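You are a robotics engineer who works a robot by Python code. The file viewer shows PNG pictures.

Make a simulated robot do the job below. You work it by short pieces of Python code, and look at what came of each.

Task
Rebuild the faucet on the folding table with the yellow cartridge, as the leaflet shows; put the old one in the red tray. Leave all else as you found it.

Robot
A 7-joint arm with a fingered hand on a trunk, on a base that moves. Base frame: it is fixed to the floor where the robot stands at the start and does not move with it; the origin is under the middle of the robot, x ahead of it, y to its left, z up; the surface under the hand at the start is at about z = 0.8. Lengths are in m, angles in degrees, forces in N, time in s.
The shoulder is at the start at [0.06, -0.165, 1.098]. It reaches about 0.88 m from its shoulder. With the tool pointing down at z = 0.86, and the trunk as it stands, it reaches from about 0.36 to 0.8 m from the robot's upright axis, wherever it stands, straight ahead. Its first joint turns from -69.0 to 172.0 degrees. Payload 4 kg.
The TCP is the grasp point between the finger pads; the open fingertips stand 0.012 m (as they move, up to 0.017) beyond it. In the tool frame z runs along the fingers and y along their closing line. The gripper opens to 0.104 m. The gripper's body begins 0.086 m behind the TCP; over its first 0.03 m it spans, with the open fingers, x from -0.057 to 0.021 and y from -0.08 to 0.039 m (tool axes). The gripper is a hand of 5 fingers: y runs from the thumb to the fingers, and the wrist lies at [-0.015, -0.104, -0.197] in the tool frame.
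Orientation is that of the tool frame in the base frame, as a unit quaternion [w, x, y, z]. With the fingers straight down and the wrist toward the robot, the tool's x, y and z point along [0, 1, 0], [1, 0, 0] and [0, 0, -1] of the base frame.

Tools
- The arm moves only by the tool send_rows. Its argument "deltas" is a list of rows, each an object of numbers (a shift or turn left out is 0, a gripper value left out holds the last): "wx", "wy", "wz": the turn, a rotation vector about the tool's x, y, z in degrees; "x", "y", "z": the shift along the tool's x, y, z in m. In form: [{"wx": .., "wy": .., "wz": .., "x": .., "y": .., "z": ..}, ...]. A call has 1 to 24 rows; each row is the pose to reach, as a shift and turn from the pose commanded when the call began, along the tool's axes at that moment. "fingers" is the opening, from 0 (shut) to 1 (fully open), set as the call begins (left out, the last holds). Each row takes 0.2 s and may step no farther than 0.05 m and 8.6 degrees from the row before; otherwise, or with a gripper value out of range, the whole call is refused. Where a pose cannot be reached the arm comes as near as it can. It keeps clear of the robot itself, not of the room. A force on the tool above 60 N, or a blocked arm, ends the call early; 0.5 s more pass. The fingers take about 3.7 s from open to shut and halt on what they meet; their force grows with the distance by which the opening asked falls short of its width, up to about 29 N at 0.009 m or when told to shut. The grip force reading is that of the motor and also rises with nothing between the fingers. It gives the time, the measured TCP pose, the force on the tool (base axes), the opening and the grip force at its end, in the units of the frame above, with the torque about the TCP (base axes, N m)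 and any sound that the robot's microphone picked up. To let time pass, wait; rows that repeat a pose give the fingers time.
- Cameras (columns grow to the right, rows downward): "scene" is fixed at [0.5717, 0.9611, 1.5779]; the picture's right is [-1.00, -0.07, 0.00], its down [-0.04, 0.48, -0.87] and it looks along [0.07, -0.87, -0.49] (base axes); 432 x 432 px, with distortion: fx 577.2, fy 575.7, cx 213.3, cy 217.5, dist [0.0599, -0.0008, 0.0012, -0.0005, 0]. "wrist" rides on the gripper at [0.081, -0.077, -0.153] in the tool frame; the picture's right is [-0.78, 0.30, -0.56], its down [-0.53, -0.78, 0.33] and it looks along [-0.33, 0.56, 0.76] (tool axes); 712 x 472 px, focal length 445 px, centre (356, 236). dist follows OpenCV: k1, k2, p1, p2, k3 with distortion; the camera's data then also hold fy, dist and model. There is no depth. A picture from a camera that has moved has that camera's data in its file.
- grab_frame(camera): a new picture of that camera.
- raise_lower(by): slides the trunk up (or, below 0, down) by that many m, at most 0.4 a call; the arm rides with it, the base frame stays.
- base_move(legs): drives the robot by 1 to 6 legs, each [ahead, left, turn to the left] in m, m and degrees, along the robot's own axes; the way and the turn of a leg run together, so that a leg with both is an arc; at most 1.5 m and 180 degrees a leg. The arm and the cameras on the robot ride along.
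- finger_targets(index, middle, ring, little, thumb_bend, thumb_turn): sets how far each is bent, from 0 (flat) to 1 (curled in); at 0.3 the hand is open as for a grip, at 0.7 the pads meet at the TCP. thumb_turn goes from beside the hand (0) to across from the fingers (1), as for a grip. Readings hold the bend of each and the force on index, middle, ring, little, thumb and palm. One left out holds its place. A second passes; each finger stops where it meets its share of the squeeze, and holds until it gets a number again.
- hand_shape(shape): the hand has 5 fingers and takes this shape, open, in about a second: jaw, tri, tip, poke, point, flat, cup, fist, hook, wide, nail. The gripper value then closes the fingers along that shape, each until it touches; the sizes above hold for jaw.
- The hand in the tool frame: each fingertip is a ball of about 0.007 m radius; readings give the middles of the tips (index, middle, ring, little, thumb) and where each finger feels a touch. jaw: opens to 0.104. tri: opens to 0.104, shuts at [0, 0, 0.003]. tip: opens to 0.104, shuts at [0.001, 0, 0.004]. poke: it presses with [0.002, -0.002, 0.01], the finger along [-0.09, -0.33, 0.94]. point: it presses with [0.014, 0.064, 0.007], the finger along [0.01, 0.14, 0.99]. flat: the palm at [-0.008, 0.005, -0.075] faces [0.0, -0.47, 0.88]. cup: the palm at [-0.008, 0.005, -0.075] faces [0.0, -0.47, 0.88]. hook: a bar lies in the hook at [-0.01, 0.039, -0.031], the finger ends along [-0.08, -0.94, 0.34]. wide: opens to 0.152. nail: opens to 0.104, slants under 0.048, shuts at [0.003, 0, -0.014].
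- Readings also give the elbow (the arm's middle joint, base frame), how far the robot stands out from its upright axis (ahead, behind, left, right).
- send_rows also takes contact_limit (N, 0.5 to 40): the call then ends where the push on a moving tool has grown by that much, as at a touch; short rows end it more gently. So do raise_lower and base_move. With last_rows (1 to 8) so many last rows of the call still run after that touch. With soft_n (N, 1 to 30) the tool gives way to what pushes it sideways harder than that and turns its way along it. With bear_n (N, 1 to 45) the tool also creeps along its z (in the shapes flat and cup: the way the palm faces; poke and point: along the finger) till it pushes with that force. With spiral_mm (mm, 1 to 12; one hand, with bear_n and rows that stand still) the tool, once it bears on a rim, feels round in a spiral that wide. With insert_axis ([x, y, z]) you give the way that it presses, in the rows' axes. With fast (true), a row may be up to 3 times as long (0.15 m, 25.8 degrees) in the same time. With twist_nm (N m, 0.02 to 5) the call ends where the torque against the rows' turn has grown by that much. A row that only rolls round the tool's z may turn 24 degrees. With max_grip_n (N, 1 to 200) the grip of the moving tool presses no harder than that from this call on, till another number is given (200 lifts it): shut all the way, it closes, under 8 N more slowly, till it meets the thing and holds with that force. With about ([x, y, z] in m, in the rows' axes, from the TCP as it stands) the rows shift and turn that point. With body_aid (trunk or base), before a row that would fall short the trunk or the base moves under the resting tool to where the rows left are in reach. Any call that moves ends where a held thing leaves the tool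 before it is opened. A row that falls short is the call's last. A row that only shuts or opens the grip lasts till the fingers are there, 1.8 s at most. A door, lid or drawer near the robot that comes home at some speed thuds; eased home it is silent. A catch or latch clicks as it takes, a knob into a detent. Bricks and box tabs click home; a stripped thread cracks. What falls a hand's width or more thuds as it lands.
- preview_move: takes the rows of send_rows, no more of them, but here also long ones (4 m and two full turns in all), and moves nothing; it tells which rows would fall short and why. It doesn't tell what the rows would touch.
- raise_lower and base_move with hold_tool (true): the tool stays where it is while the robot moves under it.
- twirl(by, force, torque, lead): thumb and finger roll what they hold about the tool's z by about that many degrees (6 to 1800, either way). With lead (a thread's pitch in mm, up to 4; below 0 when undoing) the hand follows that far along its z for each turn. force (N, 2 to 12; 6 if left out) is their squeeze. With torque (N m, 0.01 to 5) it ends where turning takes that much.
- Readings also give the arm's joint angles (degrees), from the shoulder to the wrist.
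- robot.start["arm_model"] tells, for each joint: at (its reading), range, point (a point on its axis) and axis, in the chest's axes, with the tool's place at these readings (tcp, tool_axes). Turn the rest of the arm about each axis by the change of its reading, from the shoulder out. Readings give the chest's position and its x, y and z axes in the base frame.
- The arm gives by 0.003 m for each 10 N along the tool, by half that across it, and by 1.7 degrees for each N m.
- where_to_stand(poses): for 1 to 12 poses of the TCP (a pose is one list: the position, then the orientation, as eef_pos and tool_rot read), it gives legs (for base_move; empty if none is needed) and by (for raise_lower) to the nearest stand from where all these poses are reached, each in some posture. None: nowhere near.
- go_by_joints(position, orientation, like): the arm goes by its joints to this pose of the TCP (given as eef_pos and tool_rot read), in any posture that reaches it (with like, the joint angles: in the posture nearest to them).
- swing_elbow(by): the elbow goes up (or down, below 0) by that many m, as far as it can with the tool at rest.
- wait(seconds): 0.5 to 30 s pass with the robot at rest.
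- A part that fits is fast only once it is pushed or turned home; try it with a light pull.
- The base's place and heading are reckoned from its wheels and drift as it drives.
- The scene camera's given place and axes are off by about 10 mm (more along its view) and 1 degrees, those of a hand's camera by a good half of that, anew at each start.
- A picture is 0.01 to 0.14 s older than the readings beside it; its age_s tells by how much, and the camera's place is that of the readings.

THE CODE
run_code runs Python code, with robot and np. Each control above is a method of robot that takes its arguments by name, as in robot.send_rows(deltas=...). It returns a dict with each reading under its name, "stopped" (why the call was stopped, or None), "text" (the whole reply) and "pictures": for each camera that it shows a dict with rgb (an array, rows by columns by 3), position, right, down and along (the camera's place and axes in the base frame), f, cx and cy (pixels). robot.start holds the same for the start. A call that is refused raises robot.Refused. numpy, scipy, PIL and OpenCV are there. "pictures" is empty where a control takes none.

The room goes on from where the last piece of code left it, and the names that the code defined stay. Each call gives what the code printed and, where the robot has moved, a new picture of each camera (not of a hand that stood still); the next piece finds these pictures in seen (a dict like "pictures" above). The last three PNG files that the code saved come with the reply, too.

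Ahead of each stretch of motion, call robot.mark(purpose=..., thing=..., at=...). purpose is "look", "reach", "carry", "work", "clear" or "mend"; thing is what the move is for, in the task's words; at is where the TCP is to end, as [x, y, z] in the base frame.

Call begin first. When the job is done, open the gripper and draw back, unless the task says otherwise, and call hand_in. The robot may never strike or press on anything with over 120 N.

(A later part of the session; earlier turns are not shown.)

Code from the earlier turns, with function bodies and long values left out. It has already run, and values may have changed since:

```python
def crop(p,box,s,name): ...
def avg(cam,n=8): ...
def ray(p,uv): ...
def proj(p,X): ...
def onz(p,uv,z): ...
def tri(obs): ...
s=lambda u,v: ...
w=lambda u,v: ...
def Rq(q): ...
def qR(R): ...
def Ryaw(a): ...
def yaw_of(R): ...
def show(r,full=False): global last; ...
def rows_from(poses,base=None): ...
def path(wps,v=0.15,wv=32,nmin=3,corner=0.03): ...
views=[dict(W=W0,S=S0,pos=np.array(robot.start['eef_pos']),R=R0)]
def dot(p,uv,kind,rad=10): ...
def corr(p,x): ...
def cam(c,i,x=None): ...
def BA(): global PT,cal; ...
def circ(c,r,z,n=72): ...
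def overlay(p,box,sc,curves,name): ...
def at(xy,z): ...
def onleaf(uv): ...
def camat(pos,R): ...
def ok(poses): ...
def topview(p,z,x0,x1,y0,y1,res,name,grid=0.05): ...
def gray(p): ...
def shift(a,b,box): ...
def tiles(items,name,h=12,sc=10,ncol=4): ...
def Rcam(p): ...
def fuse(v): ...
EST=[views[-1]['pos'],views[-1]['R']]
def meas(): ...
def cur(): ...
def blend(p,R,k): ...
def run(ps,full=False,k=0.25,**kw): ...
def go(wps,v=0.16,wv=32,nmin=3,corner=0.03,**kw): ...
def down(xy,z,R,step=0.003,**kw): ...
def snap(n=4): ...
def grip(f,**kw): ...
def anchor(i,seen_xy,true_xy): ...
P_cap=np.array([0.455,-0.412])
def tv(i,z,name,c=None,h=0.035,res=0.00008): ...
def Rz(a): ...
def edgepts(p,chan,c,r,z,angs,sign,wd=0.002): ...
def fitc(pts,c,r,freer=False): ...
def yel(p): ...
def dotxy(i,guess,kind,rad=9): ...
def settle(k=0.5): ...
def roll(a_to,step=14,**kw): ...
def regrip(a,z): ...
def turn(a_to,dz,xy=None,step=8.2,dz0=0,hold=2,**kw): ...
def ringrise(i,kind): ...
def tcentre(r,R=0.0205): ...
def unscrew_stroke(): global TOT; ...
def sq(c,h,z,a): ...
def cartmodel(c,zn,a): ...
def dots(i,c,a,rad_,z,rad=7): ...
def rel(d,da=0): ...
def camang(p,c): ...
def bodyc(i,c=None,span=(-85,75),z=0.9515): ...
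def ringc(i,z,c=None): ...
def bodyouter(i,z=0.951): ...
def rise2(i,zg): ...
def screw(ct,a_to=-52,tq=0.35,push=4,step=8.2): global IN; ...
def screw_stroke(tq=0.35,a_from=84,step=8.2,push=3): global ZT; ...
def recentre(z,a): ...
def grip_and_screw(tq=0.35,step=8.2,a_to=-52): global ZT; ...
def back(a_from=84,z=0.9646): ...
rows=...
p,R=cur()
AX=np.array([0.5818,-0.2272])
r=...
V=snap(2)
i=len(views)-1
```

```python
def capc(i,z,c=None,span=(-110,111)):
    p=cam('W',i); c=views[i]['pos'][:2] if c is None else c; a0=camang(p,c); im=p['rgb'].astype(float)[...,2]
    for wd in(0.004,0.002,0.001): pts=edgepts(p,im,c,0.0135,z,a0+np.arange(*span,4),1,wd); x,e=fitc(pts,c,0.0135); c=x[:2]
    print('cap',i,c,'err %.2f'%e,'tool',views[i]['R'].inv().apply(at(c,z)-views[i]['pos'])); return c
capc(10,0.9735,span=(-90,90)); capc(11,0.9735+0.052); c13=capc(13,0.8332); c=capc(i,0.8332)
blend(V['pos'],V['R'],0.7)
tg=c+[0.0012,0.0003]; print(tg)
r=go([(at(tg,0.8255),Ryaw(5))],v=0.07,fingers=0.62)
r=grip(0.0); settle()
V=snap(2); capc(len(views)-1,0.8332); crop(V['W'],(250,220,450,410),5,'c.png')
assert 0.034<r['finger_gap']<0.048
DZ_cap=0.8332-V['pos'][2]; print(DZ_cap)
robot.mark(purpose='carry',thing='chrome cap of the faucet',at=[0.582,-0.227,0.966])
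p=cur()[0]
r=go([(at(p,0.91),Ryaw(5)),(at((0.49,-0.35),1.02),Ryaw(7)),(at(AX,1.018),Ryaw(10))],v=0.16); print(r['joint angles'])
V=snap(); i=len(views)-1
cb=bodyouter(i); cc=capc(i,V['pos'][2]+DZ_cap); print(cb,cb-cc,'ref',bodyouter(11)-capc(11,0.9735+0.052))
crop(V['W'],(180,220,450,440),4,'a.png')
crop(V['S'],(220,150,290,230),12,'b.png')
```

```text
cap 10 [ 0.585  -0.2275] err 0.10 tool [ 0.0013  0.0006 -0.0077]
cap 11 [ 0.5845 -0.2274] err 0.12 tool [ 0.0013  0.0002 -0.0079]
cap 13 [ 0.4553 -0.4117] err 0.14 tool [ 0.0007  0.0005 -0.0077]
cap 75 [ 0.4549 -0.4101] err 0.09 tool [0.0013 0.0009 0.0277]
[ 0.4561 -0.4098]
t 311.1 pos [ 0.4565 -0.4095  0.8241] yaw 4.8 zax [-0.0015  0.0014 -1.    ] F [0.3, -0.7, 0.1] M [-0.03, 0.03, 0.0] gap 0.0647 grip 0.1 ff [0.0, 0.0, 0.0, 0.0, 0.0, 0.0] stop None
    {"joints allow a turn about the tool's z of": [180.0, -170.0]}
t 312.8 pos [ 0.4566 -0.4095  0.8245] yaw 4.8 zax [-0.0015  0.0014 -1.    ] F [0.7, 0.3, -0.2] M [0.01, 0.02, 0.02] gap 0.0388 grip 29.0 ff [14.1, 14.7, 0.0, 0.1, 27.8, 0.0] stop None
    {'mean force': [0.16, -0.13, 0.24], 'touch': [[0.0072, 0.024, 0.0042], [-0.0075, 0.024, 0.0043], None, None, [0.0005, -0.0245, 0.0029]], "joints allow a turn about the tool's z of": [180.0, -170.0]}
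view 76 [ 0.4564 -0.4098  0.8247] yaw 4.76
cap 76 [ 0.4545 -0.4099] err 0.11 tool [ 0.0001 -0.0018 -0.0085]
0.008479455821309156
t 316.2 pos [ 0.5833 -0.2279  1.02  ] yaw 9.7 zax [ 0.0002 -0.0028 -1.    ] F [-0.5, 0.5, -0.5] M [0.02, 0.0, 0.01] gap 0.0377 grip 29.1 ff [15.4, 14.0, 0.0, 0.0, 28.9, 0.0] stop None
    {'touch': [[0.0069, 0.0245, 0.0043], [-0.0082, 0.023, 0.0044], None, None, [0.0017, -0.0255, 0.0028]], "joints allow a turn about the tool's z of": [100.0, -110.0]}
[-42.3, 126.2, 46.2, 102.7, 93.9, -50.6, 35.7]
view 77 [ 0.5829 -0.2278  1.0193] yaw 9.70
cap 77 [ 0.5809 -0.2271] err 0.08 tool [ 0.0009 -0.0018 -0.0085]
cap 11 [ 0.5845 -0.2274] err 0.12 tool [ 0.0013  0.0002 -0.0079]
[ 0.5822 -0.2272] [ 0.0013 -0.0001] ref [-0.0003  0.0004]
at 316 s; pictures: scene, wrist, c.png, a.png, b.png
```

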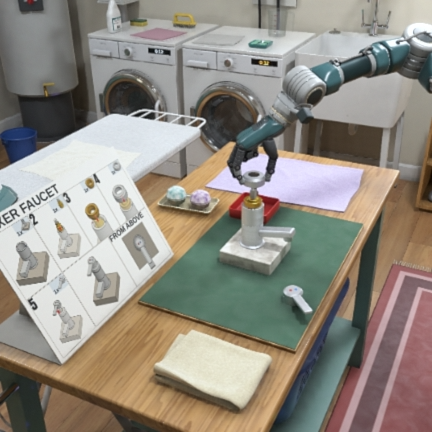

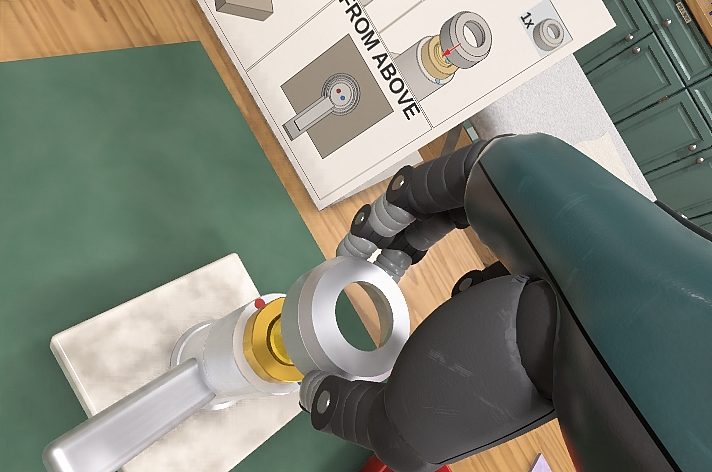

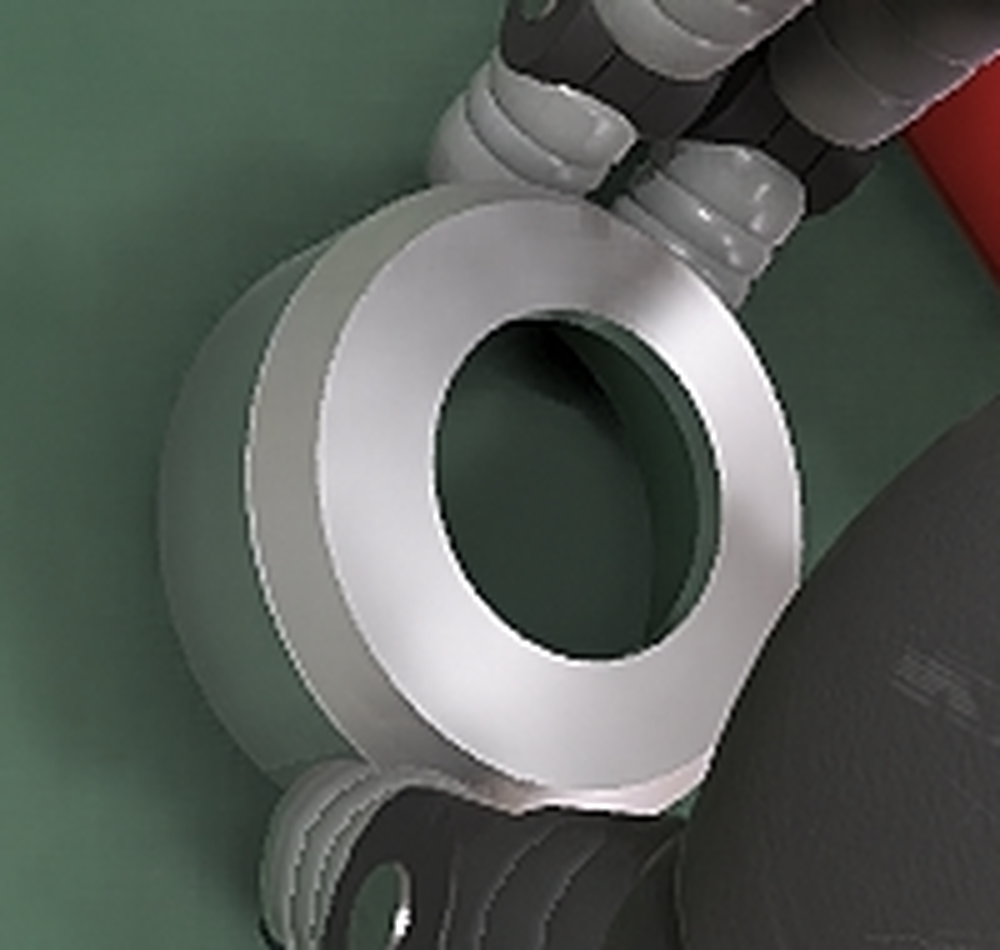

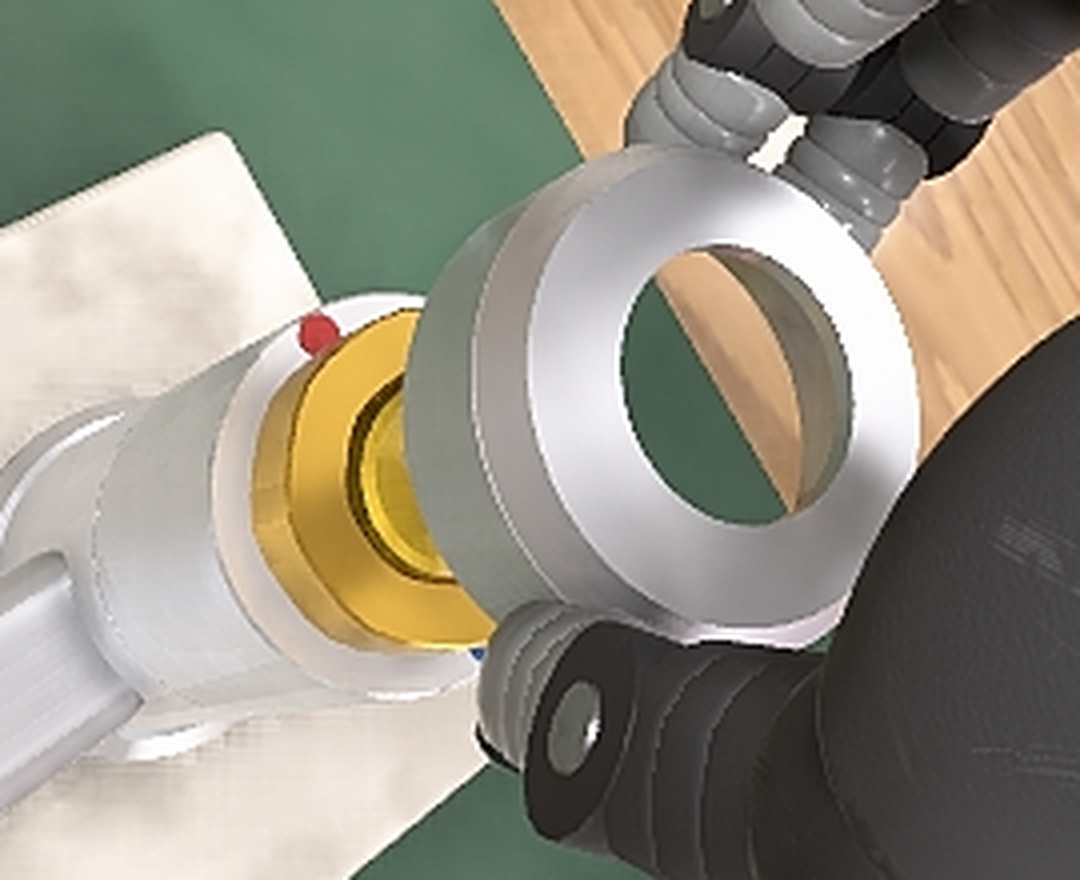

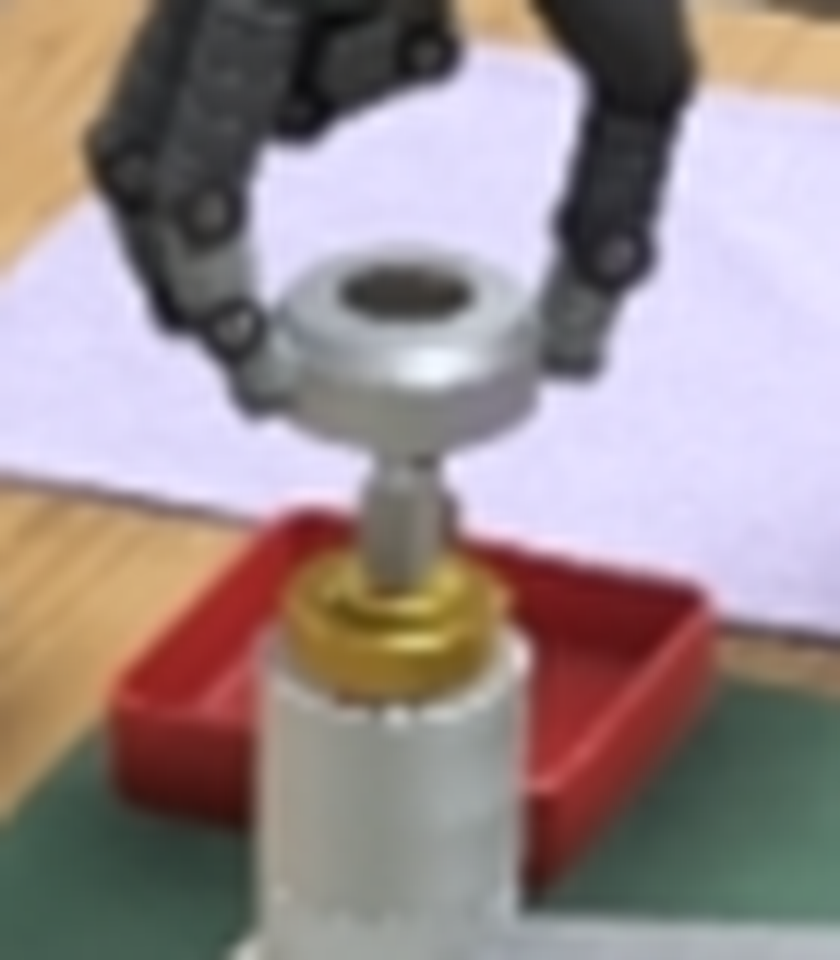

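```python
EST[0]=V['pos'].copy()
r=go([rel([0.0015,-0.0004,0.984-V['pos'][2]])],v=0.05)
V=snap(2); i=len(views)-1
cb=bodyouter(i); cc=(V['pos']+V['R'].apply([0.0009,-0.0018,-0.0085]))[:2]; print(cb,cb-cc)
overlay(cam('W',i),(200,230,430,420),5,[circ(cb,.026,.951),circ(cc,.0135,V['pos'][2]+0.0085),circ(cc,.026,V['pos'][2]-0.0135)],'a.png')
assert np.linalg.norm(cb-cc)<0.003
robot.mark(purpose='work',thing='chrome cap of the faucet',at=[0.584,-0.228,0.965])
EST[0]=V['pos'].copy(); p,R=rel([*(0.8*(cb-cc)),0])
r=down(p,0.956,R,step=0.002,contact_limit=16); print(r['text'][-200:])
V=snap(); i=len(views)-1
crop(V['W'],(250,220,450,410),5,'b.png'); crop(V['S'],(220,170,285,230),14,'c.png')
```

```text
t 317.7 pos [ 0.5833 -0.2295  0.984 ] yaw 10.1 zax [-0.0028 -0.0002 -1.    ] F [-0.5, -0.5, -0.7] M [0.01, -0.02, -0.02] gap 0.0368 grip 28.8 ff [15.0, 14.1, 0.0, 0.1, 28.2, 0.0] stop None
    {'touch': [[0.0064, 0.024, 0.0042], [-0.0081, 0.0241, 0.0039], None, None, [0.002, -0.0246, 0.0033]], "joints allow a turn about the tool's z of": [100.0, -110.0]}
view 78 [ 0.583  -0.2289  0.9834] yaw 10.14
[ 0.5816 -0.227 ] [0.0006 0.0014]
t 320.8 pos [ 0.586  -0.2264  0.9652] yaw 10.1 zax [ 0.0054  0.0033 -1.    ] F [-4.6, -1.1, 14.8] M [-0.01, 0.11, 0.01] gap 0.037 grip 29.0 ff [13.8, 14.0, 0.0, 0.1, 31.6, 0.0] stop None
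    {'touch': [[0.0074, 0.0231, 0.0037], [-0.008, 0.0225, 0.0035], None, None, [0.0011, -0.026, 0.0025]], "joints allow a turn about the tool's z of": [90.0, -110.0], 'heard': 'snap'}
 [0.002, 0.0034, -0.0]
stands out: [0.65, 0.24, 0.24, 0.516]
chest position: [-0.0007, -0.0025, 1.1036]
chest axes: [[1.0, -0.0004, 0.0004], [0.0004, 1.0, 0.0025], [-0.0004, -0.0025, 1.0]]
heard: snap
view 79 [ 0.5852 -0.2265  0.9647] yaw 10.14
at 321 s; pictures: scene, wrist, a.png, b.png, c.png
```

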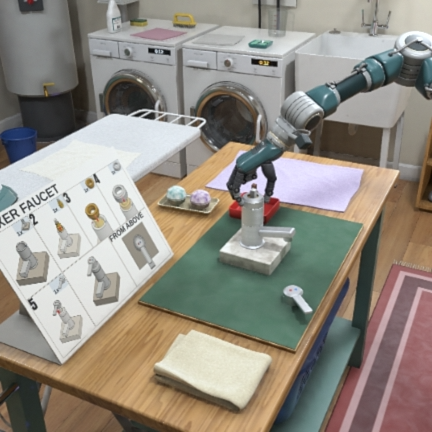

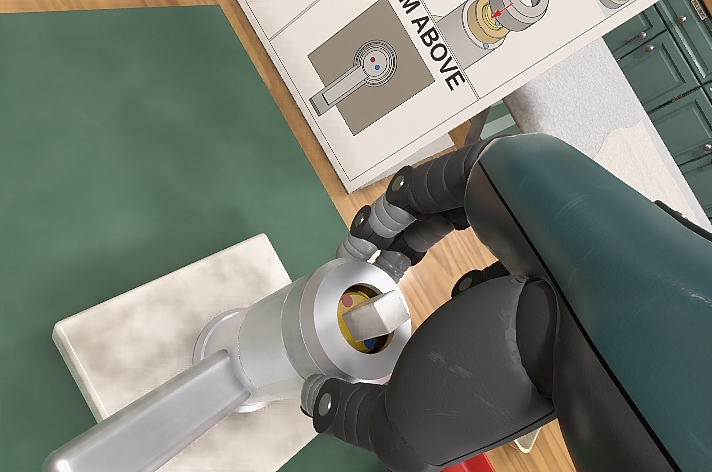

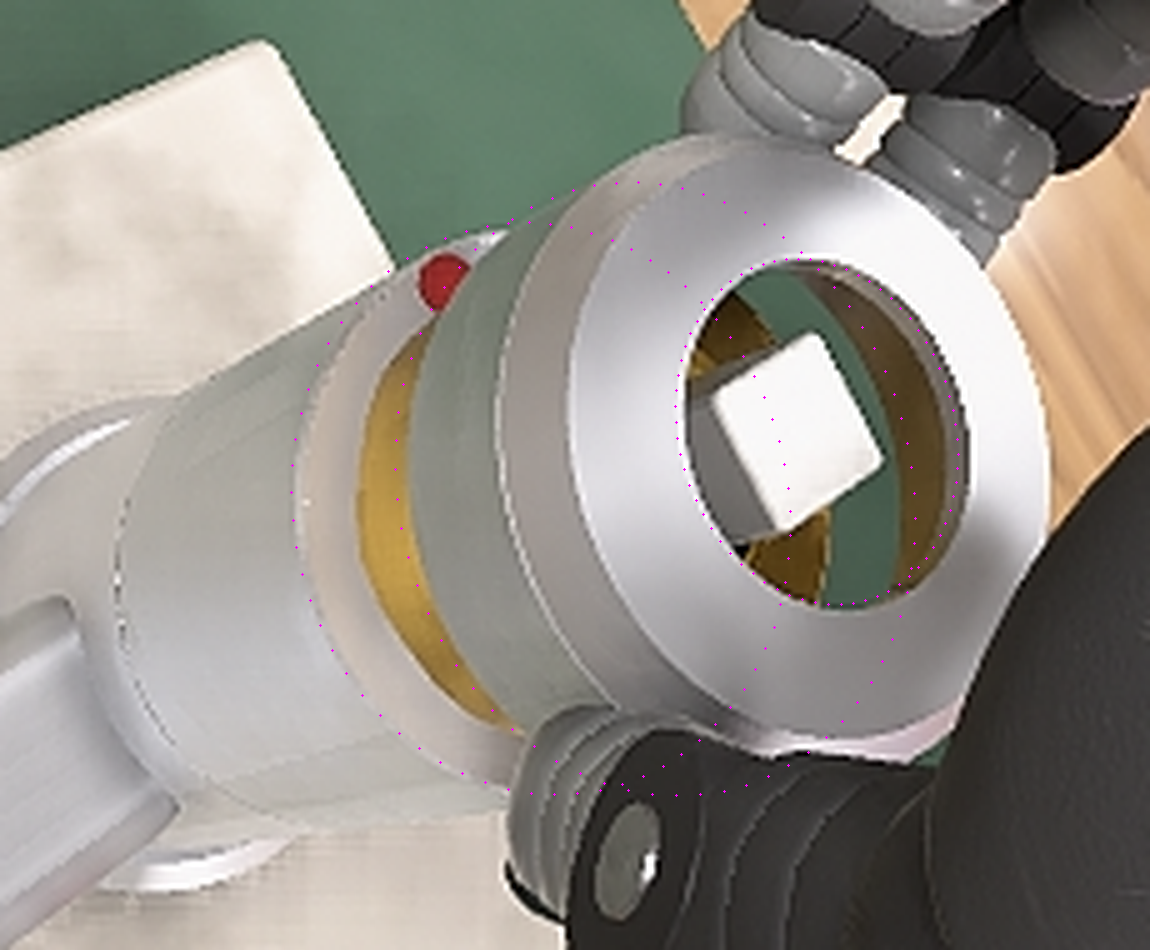

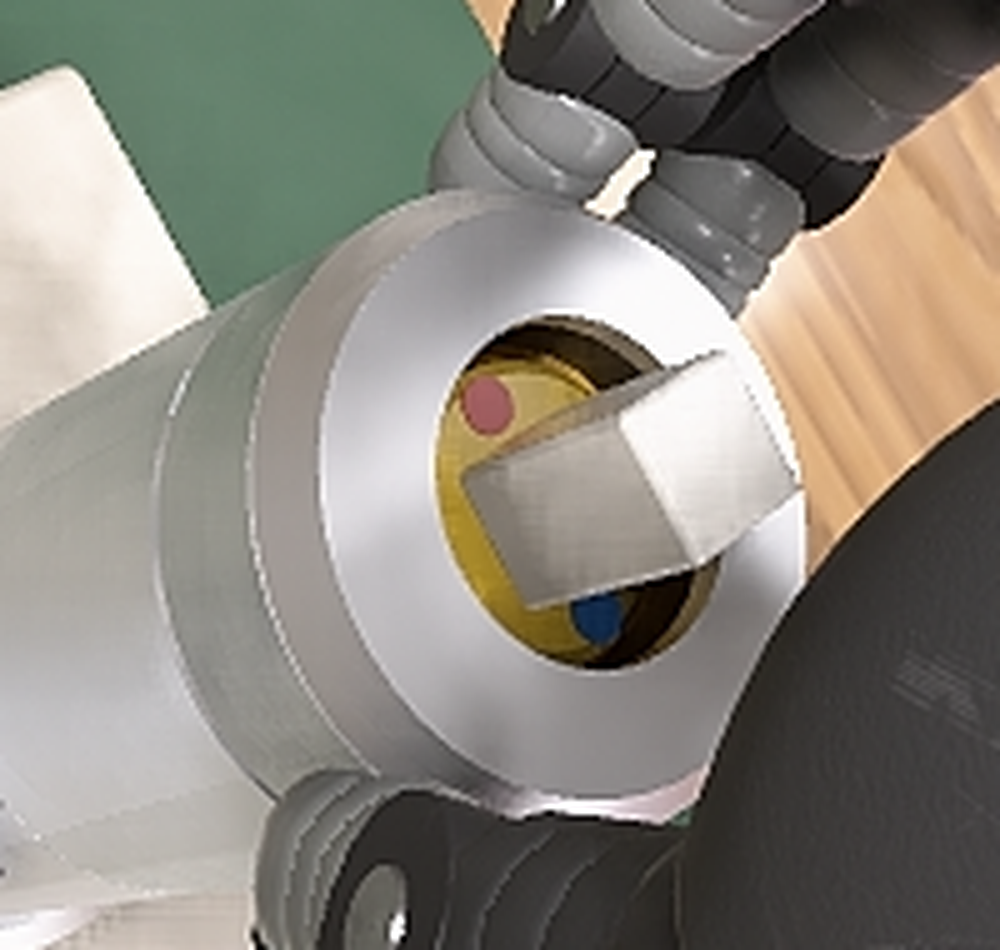

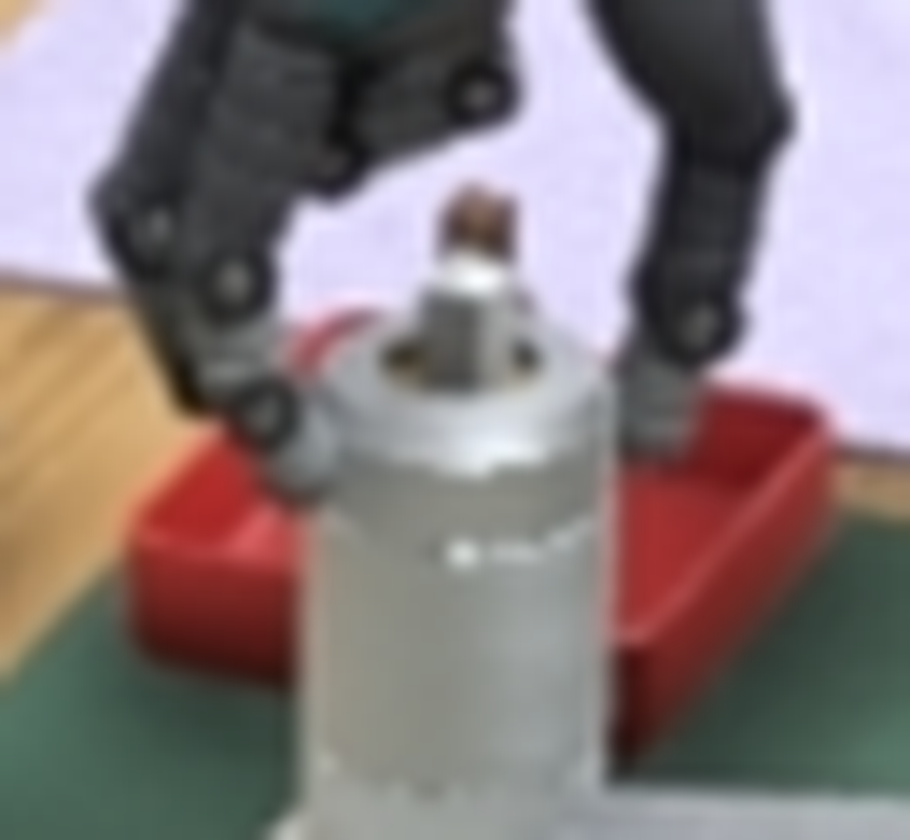

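```python
r=robot.send_rows(deltas=[dict(z=-z) for z in(0.003,0.006,0.008,0.0095,0.0105,0.011,0.011,0.011,0.011)]); show(r)
V=snap(2); crop(V['W'],(250,220,450,410),5,'b.png')
```

```text
t 322.7 pos [ 0.585  -0.2268  0.9659] yaw 10.2 zax [-0.0028 -0.0003 -1.    ] F [-0.3, 3.3, -2.1] M [0.0, -0.07, -0.01] gap 0.037 grip 28.9 ff [15.3, 13.7, 0.0, 0.1, 28.0, 0.0] stop None
    {'mean force': [-0.71, 3.49, -2.26], 'touch': [[0.0076, 0.0237, 0.0043], [-0.0078, 0.0237, 0.0036], None, None, [0.0014, -0.0257, 0.0031]], "joints allow a turn about the tool's z of": [100.0, -110.0]}
view 80 [ 0.5842 -0.2264  0.9661] yaw 10.28
at 323 s; pictures: scene, wrist, b.png
```

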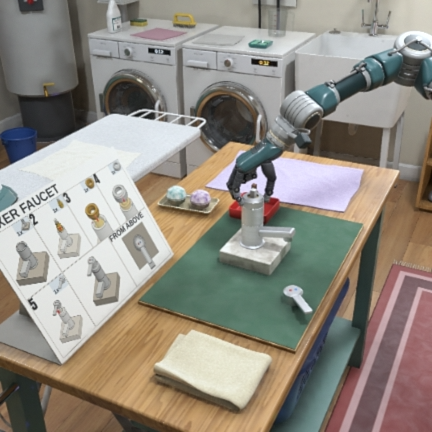

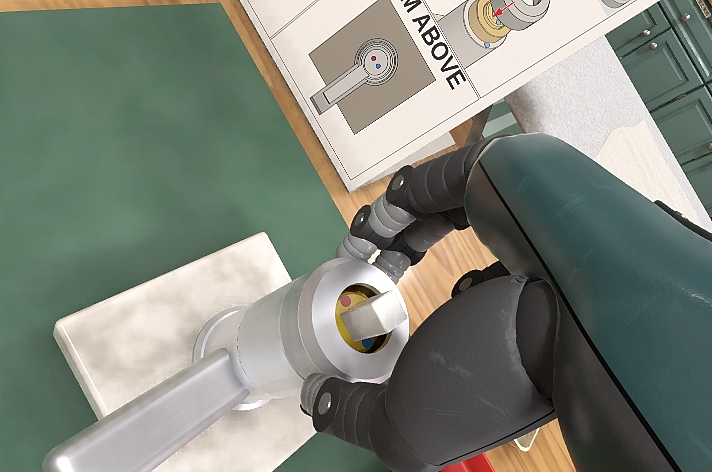

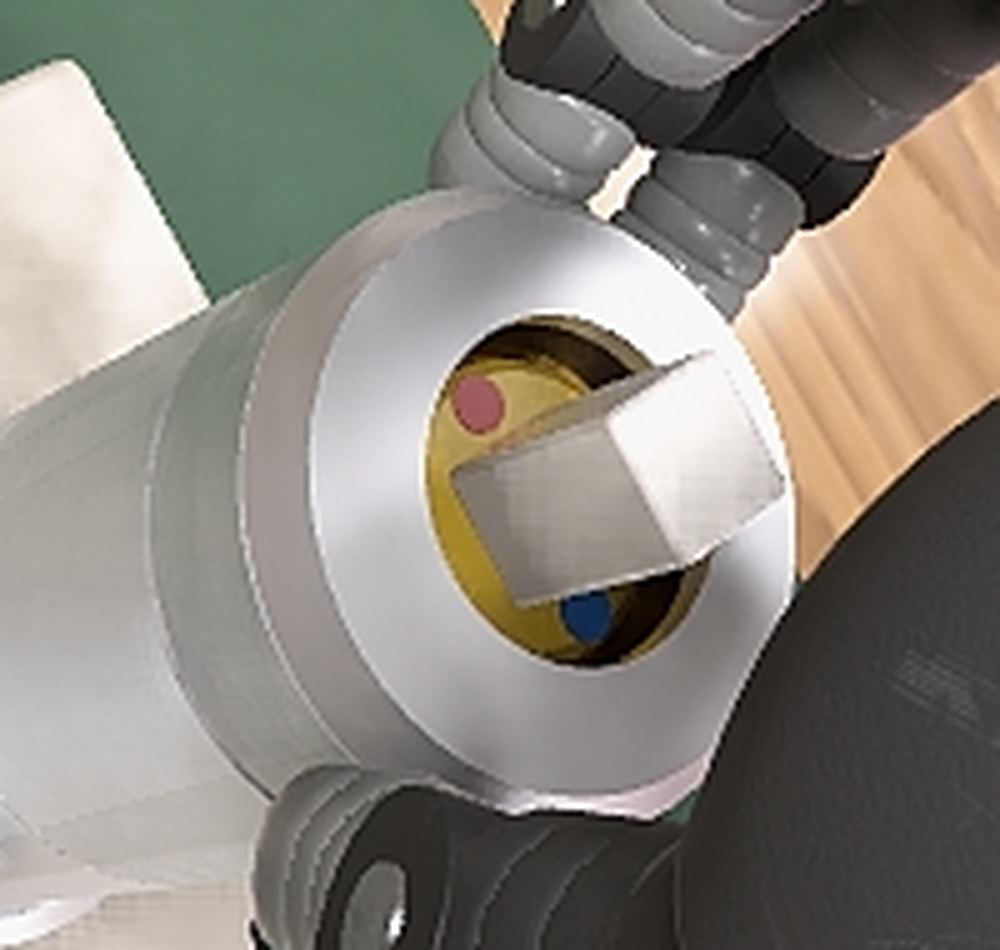

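```python
robot.mark(purpose='clear',thing='chrome cap of the faucet',at=[0.584,-0.227,1.025])
r=grip(0.68); blend(*meas(),1.0)
V=snap(); I_stem=len(views)-1
def tv(i,z,name,c=None,h=0.035,res=0.00008):
    c=(AX if c is None else np.array(c))+1.3e-5
    return topview(cam('W',i),z,c[0]-h,c[0]+h,c[1]-h,c[1]+h,res,name,0.01)
_=tv(I_stem,0.9875,'a.png',h=0.02,res=0.00005); _=tv(9,0.9875,'b.png',h=0.02,res=0.00005)
robot.mark(purpose='reach',thing='faucet lever',at=[0.493,-0.05,0.827])
p=cur()[0]
wps=[(at(p,1.03),Ryaw(10)),(at((0.51,-0.085),1.02),Ryaw(20)),(at((0.492,-0.05),0.95),Ryaw(20)),(at((0.492,-0.05),0.872),Ryaw(20))]
print(ok(path(wps+[(at((0.492,-0.05),0.826),Ryaw(20))],v=0.17,corner=0.02)))
r=go(wps,v=0.17,corner=0.02); print(r['joint angles'])
V=snap(); i=len(views)-1
cl,al=dots(i,np.array([0.492,-0.05]),20,0.0062,0.840,11)
dots(7,np.array([0.492,-0.05]),20,0.0062,0.840,12); dots(3,np.array([0.5854,-0.2272]),68,0.0062,1.0014,12)
crop(V['W'],(100,150,450,450),3,'c.png')
```

```text
t 324.4 pos [ 0.5848 -0.2272  0.967 ] yaw 10.1 zax [-0.0013 -0.0015 -1.    ] F [-0.8, 0.5, 0.2] M [0.0, -0.03, 0.0] gap 0.0717 grip 0.0 ff [0.0, 0.1, 0.0, 0.0, 0.0, 0.0] stop None
    {'mean force': [0.09, 1.14, -0.51], "joints allow a turn about the tool's z of": [100.0, -110.0]}
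view 81 [ 0.5845 -0.2274  0.9671] yaw 10.16
True
t 327.6 pos [ 0.4937 -0.051   0.8739] yaw 19.6 zax [ 0.0033 -0.0023 -1.    ] F [-0.1, 0.5, 0.4] M [-0.01, -0.02, 0.02] gap 0.0717 grip 0.2 ff [0.0, 0.0, 0.0, 0.0, 0.0, 0.0] stop None
    {"joints allow a turn about the tool's z of": [20.0, -20.0]}
[-58.7, 143.5, 46.8, 124.1, 54.5, -44.7, 85.0]
view 82 [ 0.4929 -0.0503  0.8736] yaw 19.67
dots [321.4659 326.2909] [311.9869 350.2175] centre [ 0.4911 -0.0536] ang 18.7 half 0.0062
dots [382.4163 304.3421] [373.3126 332.1559] centre [ 0.4913 -0.0531] ang 18.6 half 0.0061
dots [379.143  299.5835] [370.1231 327.8256] centre [ 0.5857 -0.2277] ang 67.2 half 0.0063
at 328 s; pictures: scene, wrist, a.png, b.png, c.png
```

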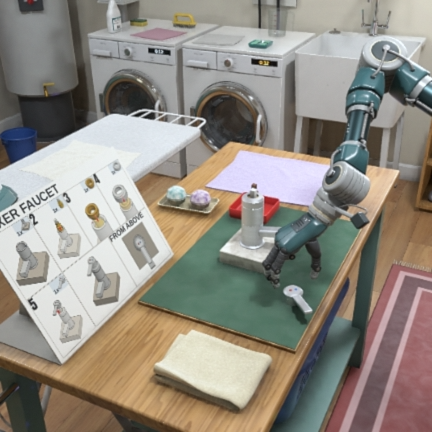

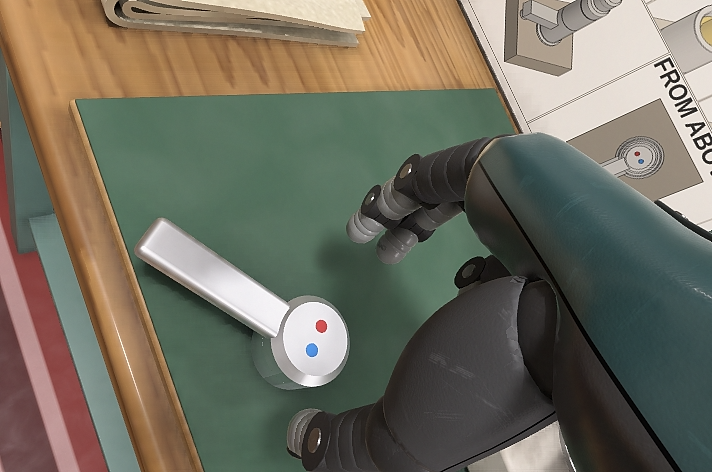

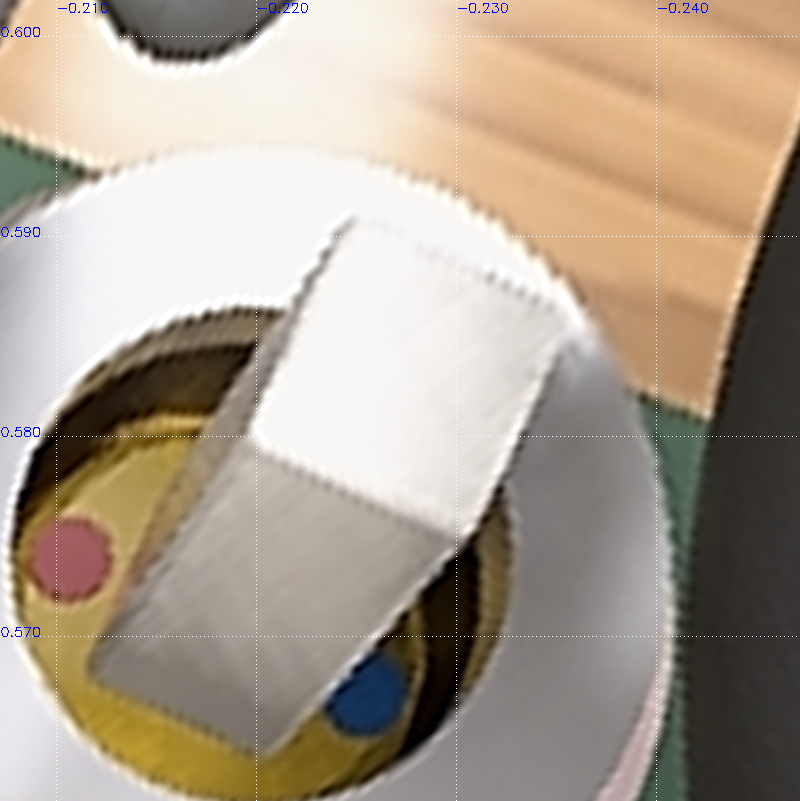

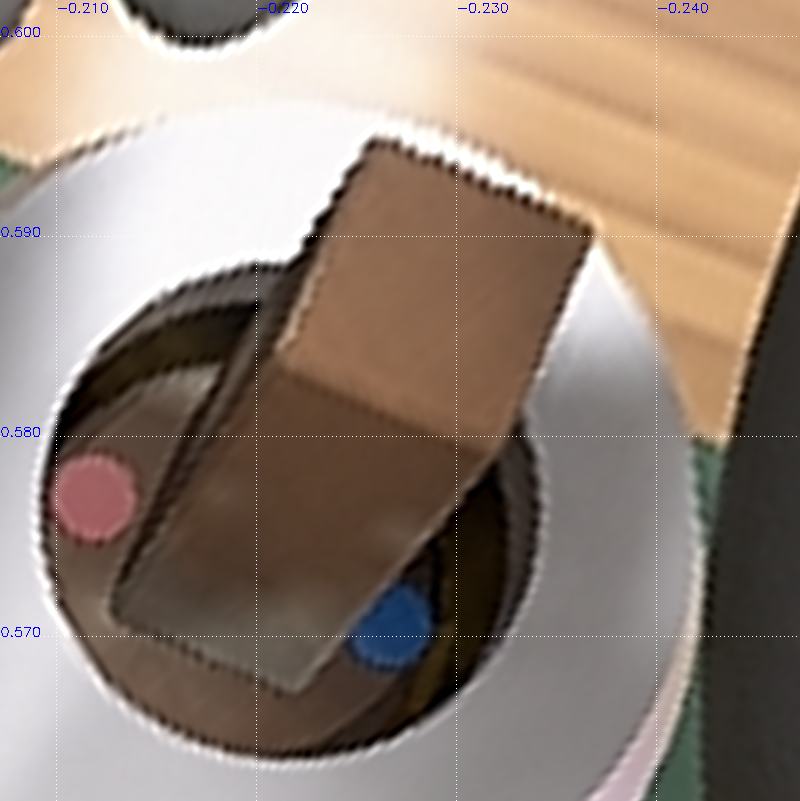

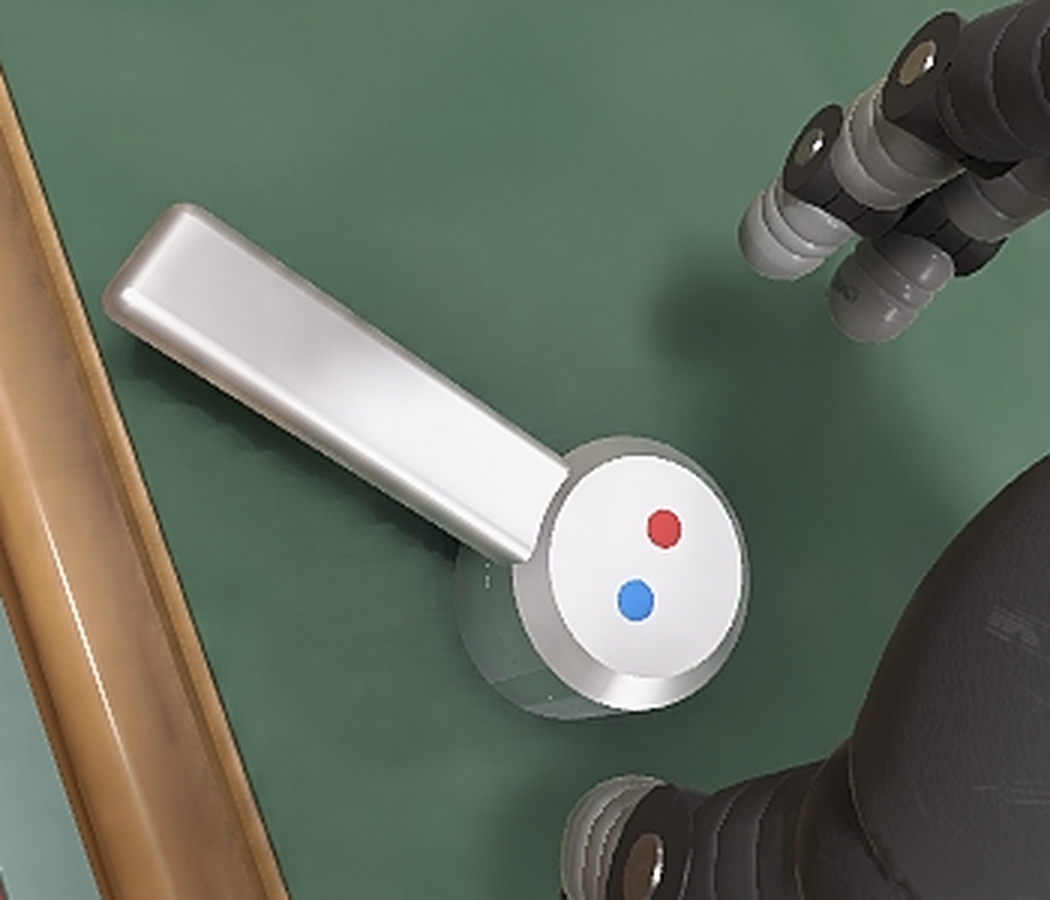

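```python
blend(V['pos'],V['R'],0.8)
r=go([(at((0.4922,-0.0532),0.8275),Ryaw(19.5))],v=0.07,fingers=0.52)
V=snap(1); dots(len(views)-1,np.array([0.4912,-0.0533]),19,0.0062,0.840,12)
r=grip(0.0); settle()
V=snap(2); i=len(views)-1; cl,al=dots(i,np.array([0.4912,-0.0533]),19,0.0062,0.840,12); DZ_l=0.840-V['pos'][2]; print(DZ_l); I_lg=i
crop(V['W'],(130,150,450,420),3.5,'c.png')
assert 0.025<r['finger_gap']<0.04
robot.mark(purpose='carry',thing='faucet lever',at=[0.583,-0.227,0.989])
p=cur()[0]
r=go([(at(p,0.95),Ryaw(20)),(at((0.51,-0.09),1.03),Ryaw(30)),(at((0.583,-0.2272),1.028),Ryaw(66.5))],v=0.16,corner=0.022); print(r['joint angles'])
V=snap(); i=len(views)-1
cl,al=dots(i,V['pos'][:2],66,0.0062,V['pos'][2]+DZ_l,12)
crop(V['W'],(130,150,450,420),3.5,'a.png')
crop(V['S'],(220,150,300,230),11,'b.png')
```

```text
t 329.0 pos [ 0.4911 -0.053   0.826 ] yaw 19.6 zax [ 0.  0. -1.] F [0.3, -1.1, 0.4] M [-0.01, -0.01, -0.02] gap 0.0531 grip 0.1 ff [0.0, 0.0, 0.1, 0.0, 0.0, 0.0] stop None
    {"joints allow a turn about the tool's z of": [10.0, -30.0]}
view 83 [ 0.491  -0.0528  0.8264] yaw 19.66
dots [380.0723 296.9047] [370.8339 324.4674] centre [ 0.491 -0.053] ang 18.3 half 0.0062
t 330.5 pos [ 0.4908 -0.0528  0.8261] yaw 19.6 zax [ 0.  0. -1.] F [-0.9, -1.3, 0.1] M [0.03, 0.01, 0.02] gap 0.0294 grip 28.7 ff [12.5, 13.3, 0.1, 0.0, 26.3, 0.0] stop None
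    {'mean force': [-0.11, -0.15, -0.02], 'touch': [[0.0071, 0.0185, 0.0039], [-0.0076, 0.0186, 0.0044], None, None, [0.0008, -0.0195, 0.0024]], "joints allow a turn about the tool's z of": [10.0, -30.0]}
view 84 [ 0.4907 -0.0526  0.8265] yaw 19.66
dots [379.3014 297.4632] [369.4917 324.5513] centre [ 0.4903 -0.0526] ang 16.9 half 0.0061
0.013521984210093652
t 334.0 pos [ 0.5847 -0.2259  1.0271] yaw 66.3 zax [-0.0039  0.0008 -1.    ] F [-0.2, 0.7, -1.0] M [0.0, 0.02, 0.0] gap 0.0297 grip 29.1 ff [12.8, 13.9, 0.0, 0.0, 26.2, 0.0] stop None
    {'touch': [[0.0067, 0.0189, 0.004], [-0.0076, 0.0192, 0.0042], None, None, [0.0005, -0.0202, 0.0026]], "joints allow a turn about the tool's z of": [150.0, -50.0]}
[-57.2, 127.2, 60.3, 79.4, 136.9, -65.8, -50.4]
view 85 [ 0.5847 -0.2265  1.0275] yaw 66.37
dots [378.6381 298.1842] [368.1382 325.4863] centre [ 0.5839 -0.2272] ang 62.5 half 0.0062
at 334 s; pictures: scene, wrist, c.png, a.png, b.png
```

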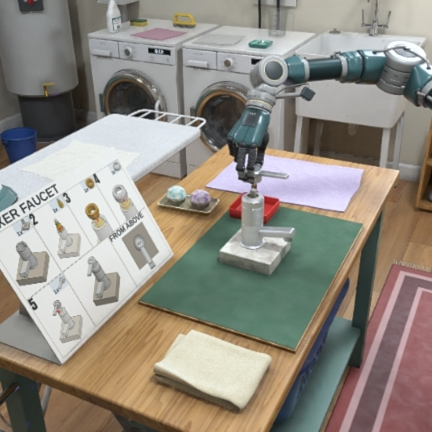

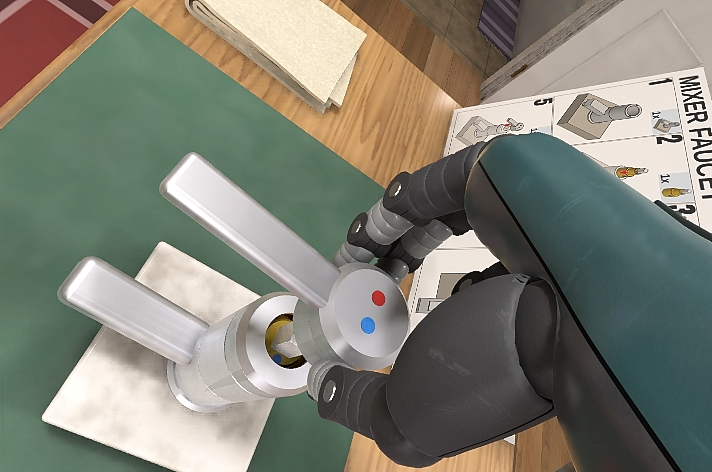

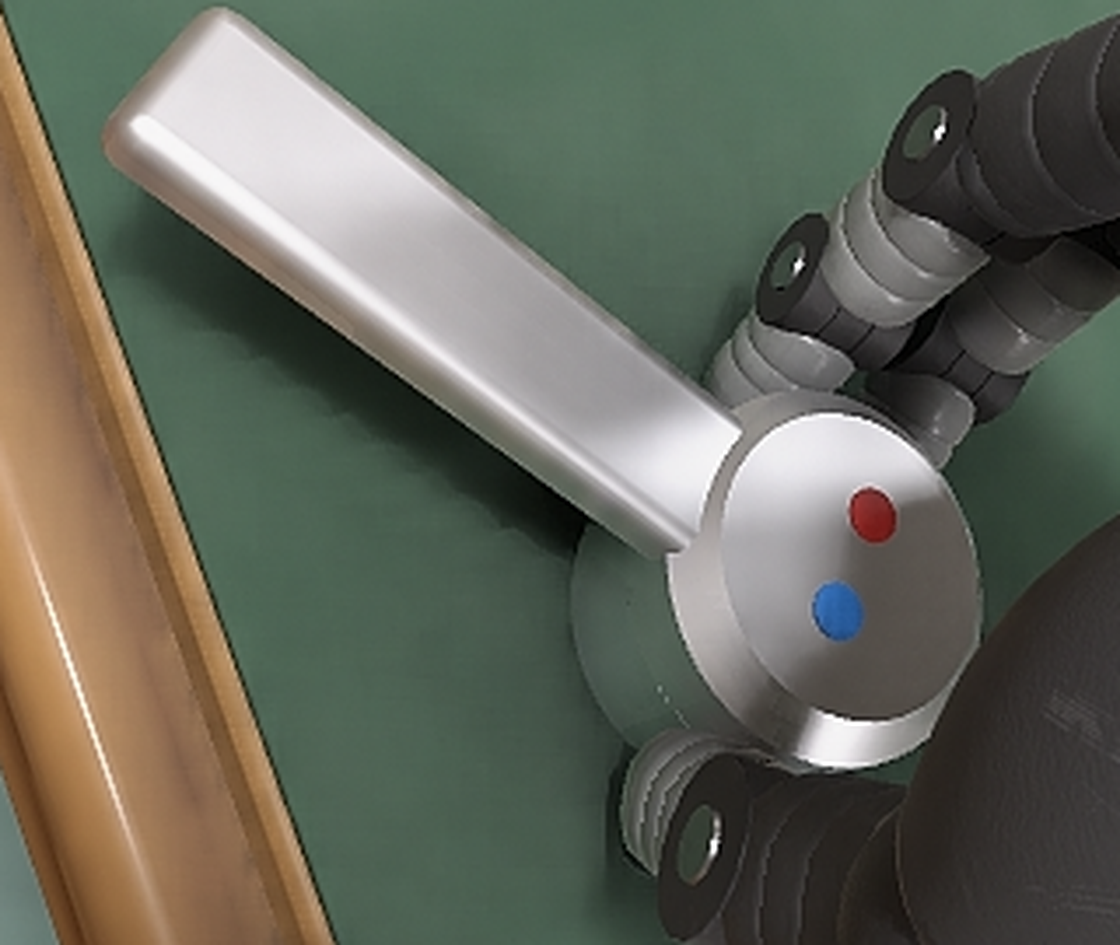

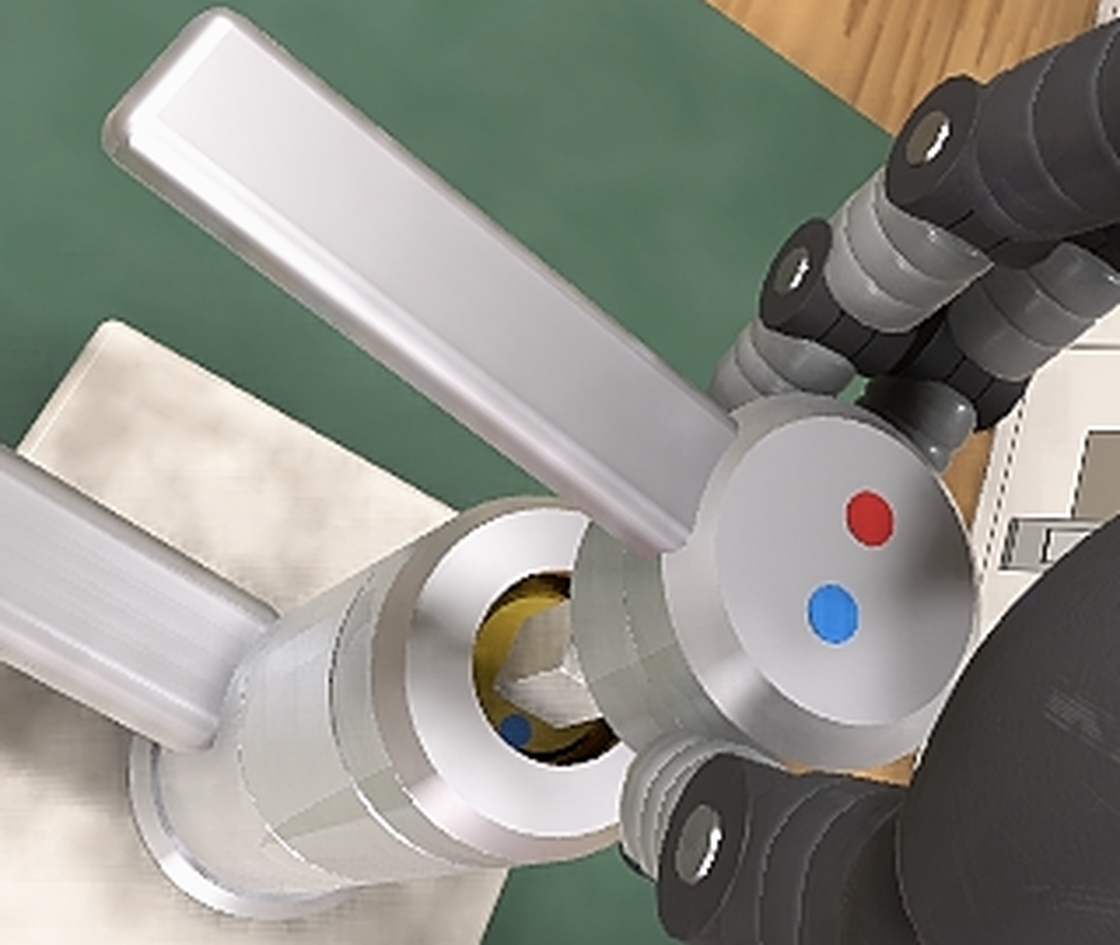

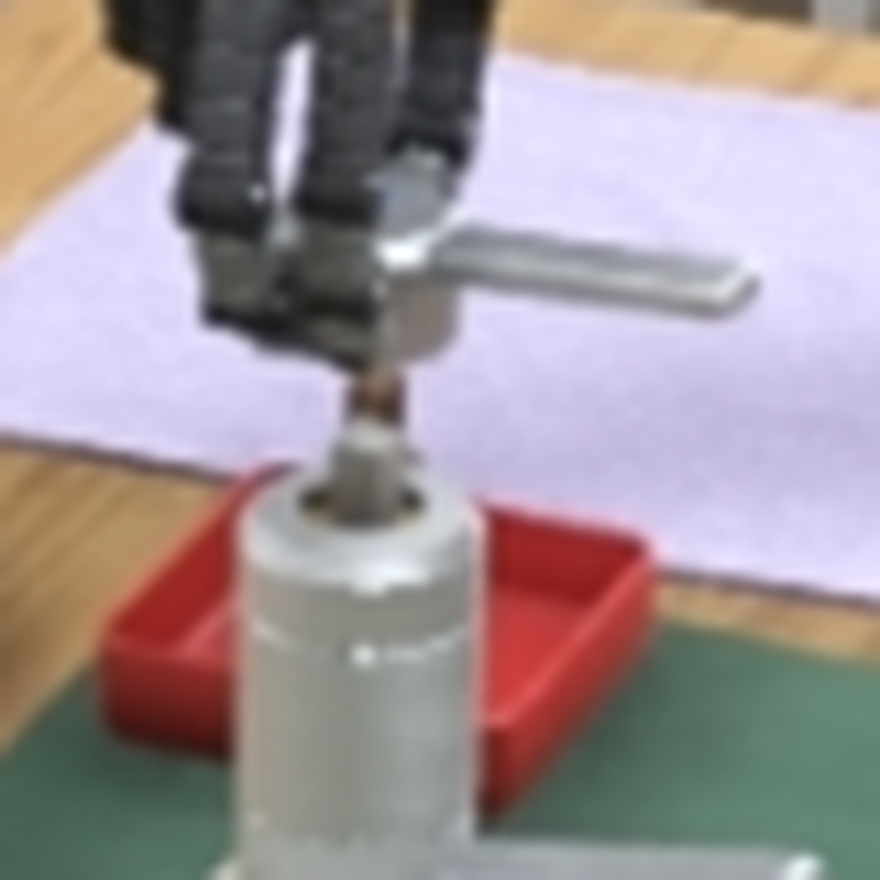

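```python
def fitcirc(i,c,r_,z,span,sign=0,ch=2,free=False):
    p=cam('W',i); a0=camang(p,c); im=p['rgb'].astype(float)[...,ch]
    for wd in(0.002,0.0012,0.0008): pts=edgepts(p,im,c,r_,z,a0+np.arange(*span,3),sign,wd); x,e=fitc(pts,c,r_,free); c=x[:2]
    print(' fit',i,x,'err %.2f'%e); return c
cb=capc(i,0.9735,np.array([0.583,-0.228]),span=(-95,85)); cb4=capc(4,0.9735,np.array([0.586,-0.228]),span=(-95,85))
fitcirc(i,cb,0.0222,0.9735,(-90,80),-1,free=True)
zb=V['pos'][2]+DZ_l-0.0285
overlay(cam('W',i),(200,250,430,420),5,[circ(cb,.0135,.9735),circ(cb,.0222,.9735),sq(cb,.006,.9665,66),circ(cl,.0172,V['pos'][2]+DZ_l),circ(cl,.0212,V['pos'][2]+DZ_l-0.004),circ(cl,.0212,zb)],'a.png')
c3=fitcirc(3,np.array([0.5865,-0.228]),0.0222,0.9735,(-60,30),0)
overlay(cam('W',3),(200,250,430,420),5,[circ(c3,.0222,.9735),circ(c3,.0172,1.0014),circ(c3,.0212,0.9974),circ(c3,.0212,0.9735)],'b.png')
print(cb,cl,cb-cl)
```

```text
cap 85 [ 0.5822 -0.2283] err 0.05 tool [ 0.0013 -0.0026  0.054 ]
cap 4 [ 0.586  -0.2291] err 0.06 tool [-0.0008 -0.0031  0.0559]
 fit 85 [ 0.5819 -0.2284  0.0228] err 0.05
 fit 3 [ 0.5882 -0.2284  0.0222] err 0.13
[ 0.5822 -0.2283] [ 0.5839 -0.2272] [-0.0016 -0.0011]
at 334 s; pictures: a.png, b.png
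```

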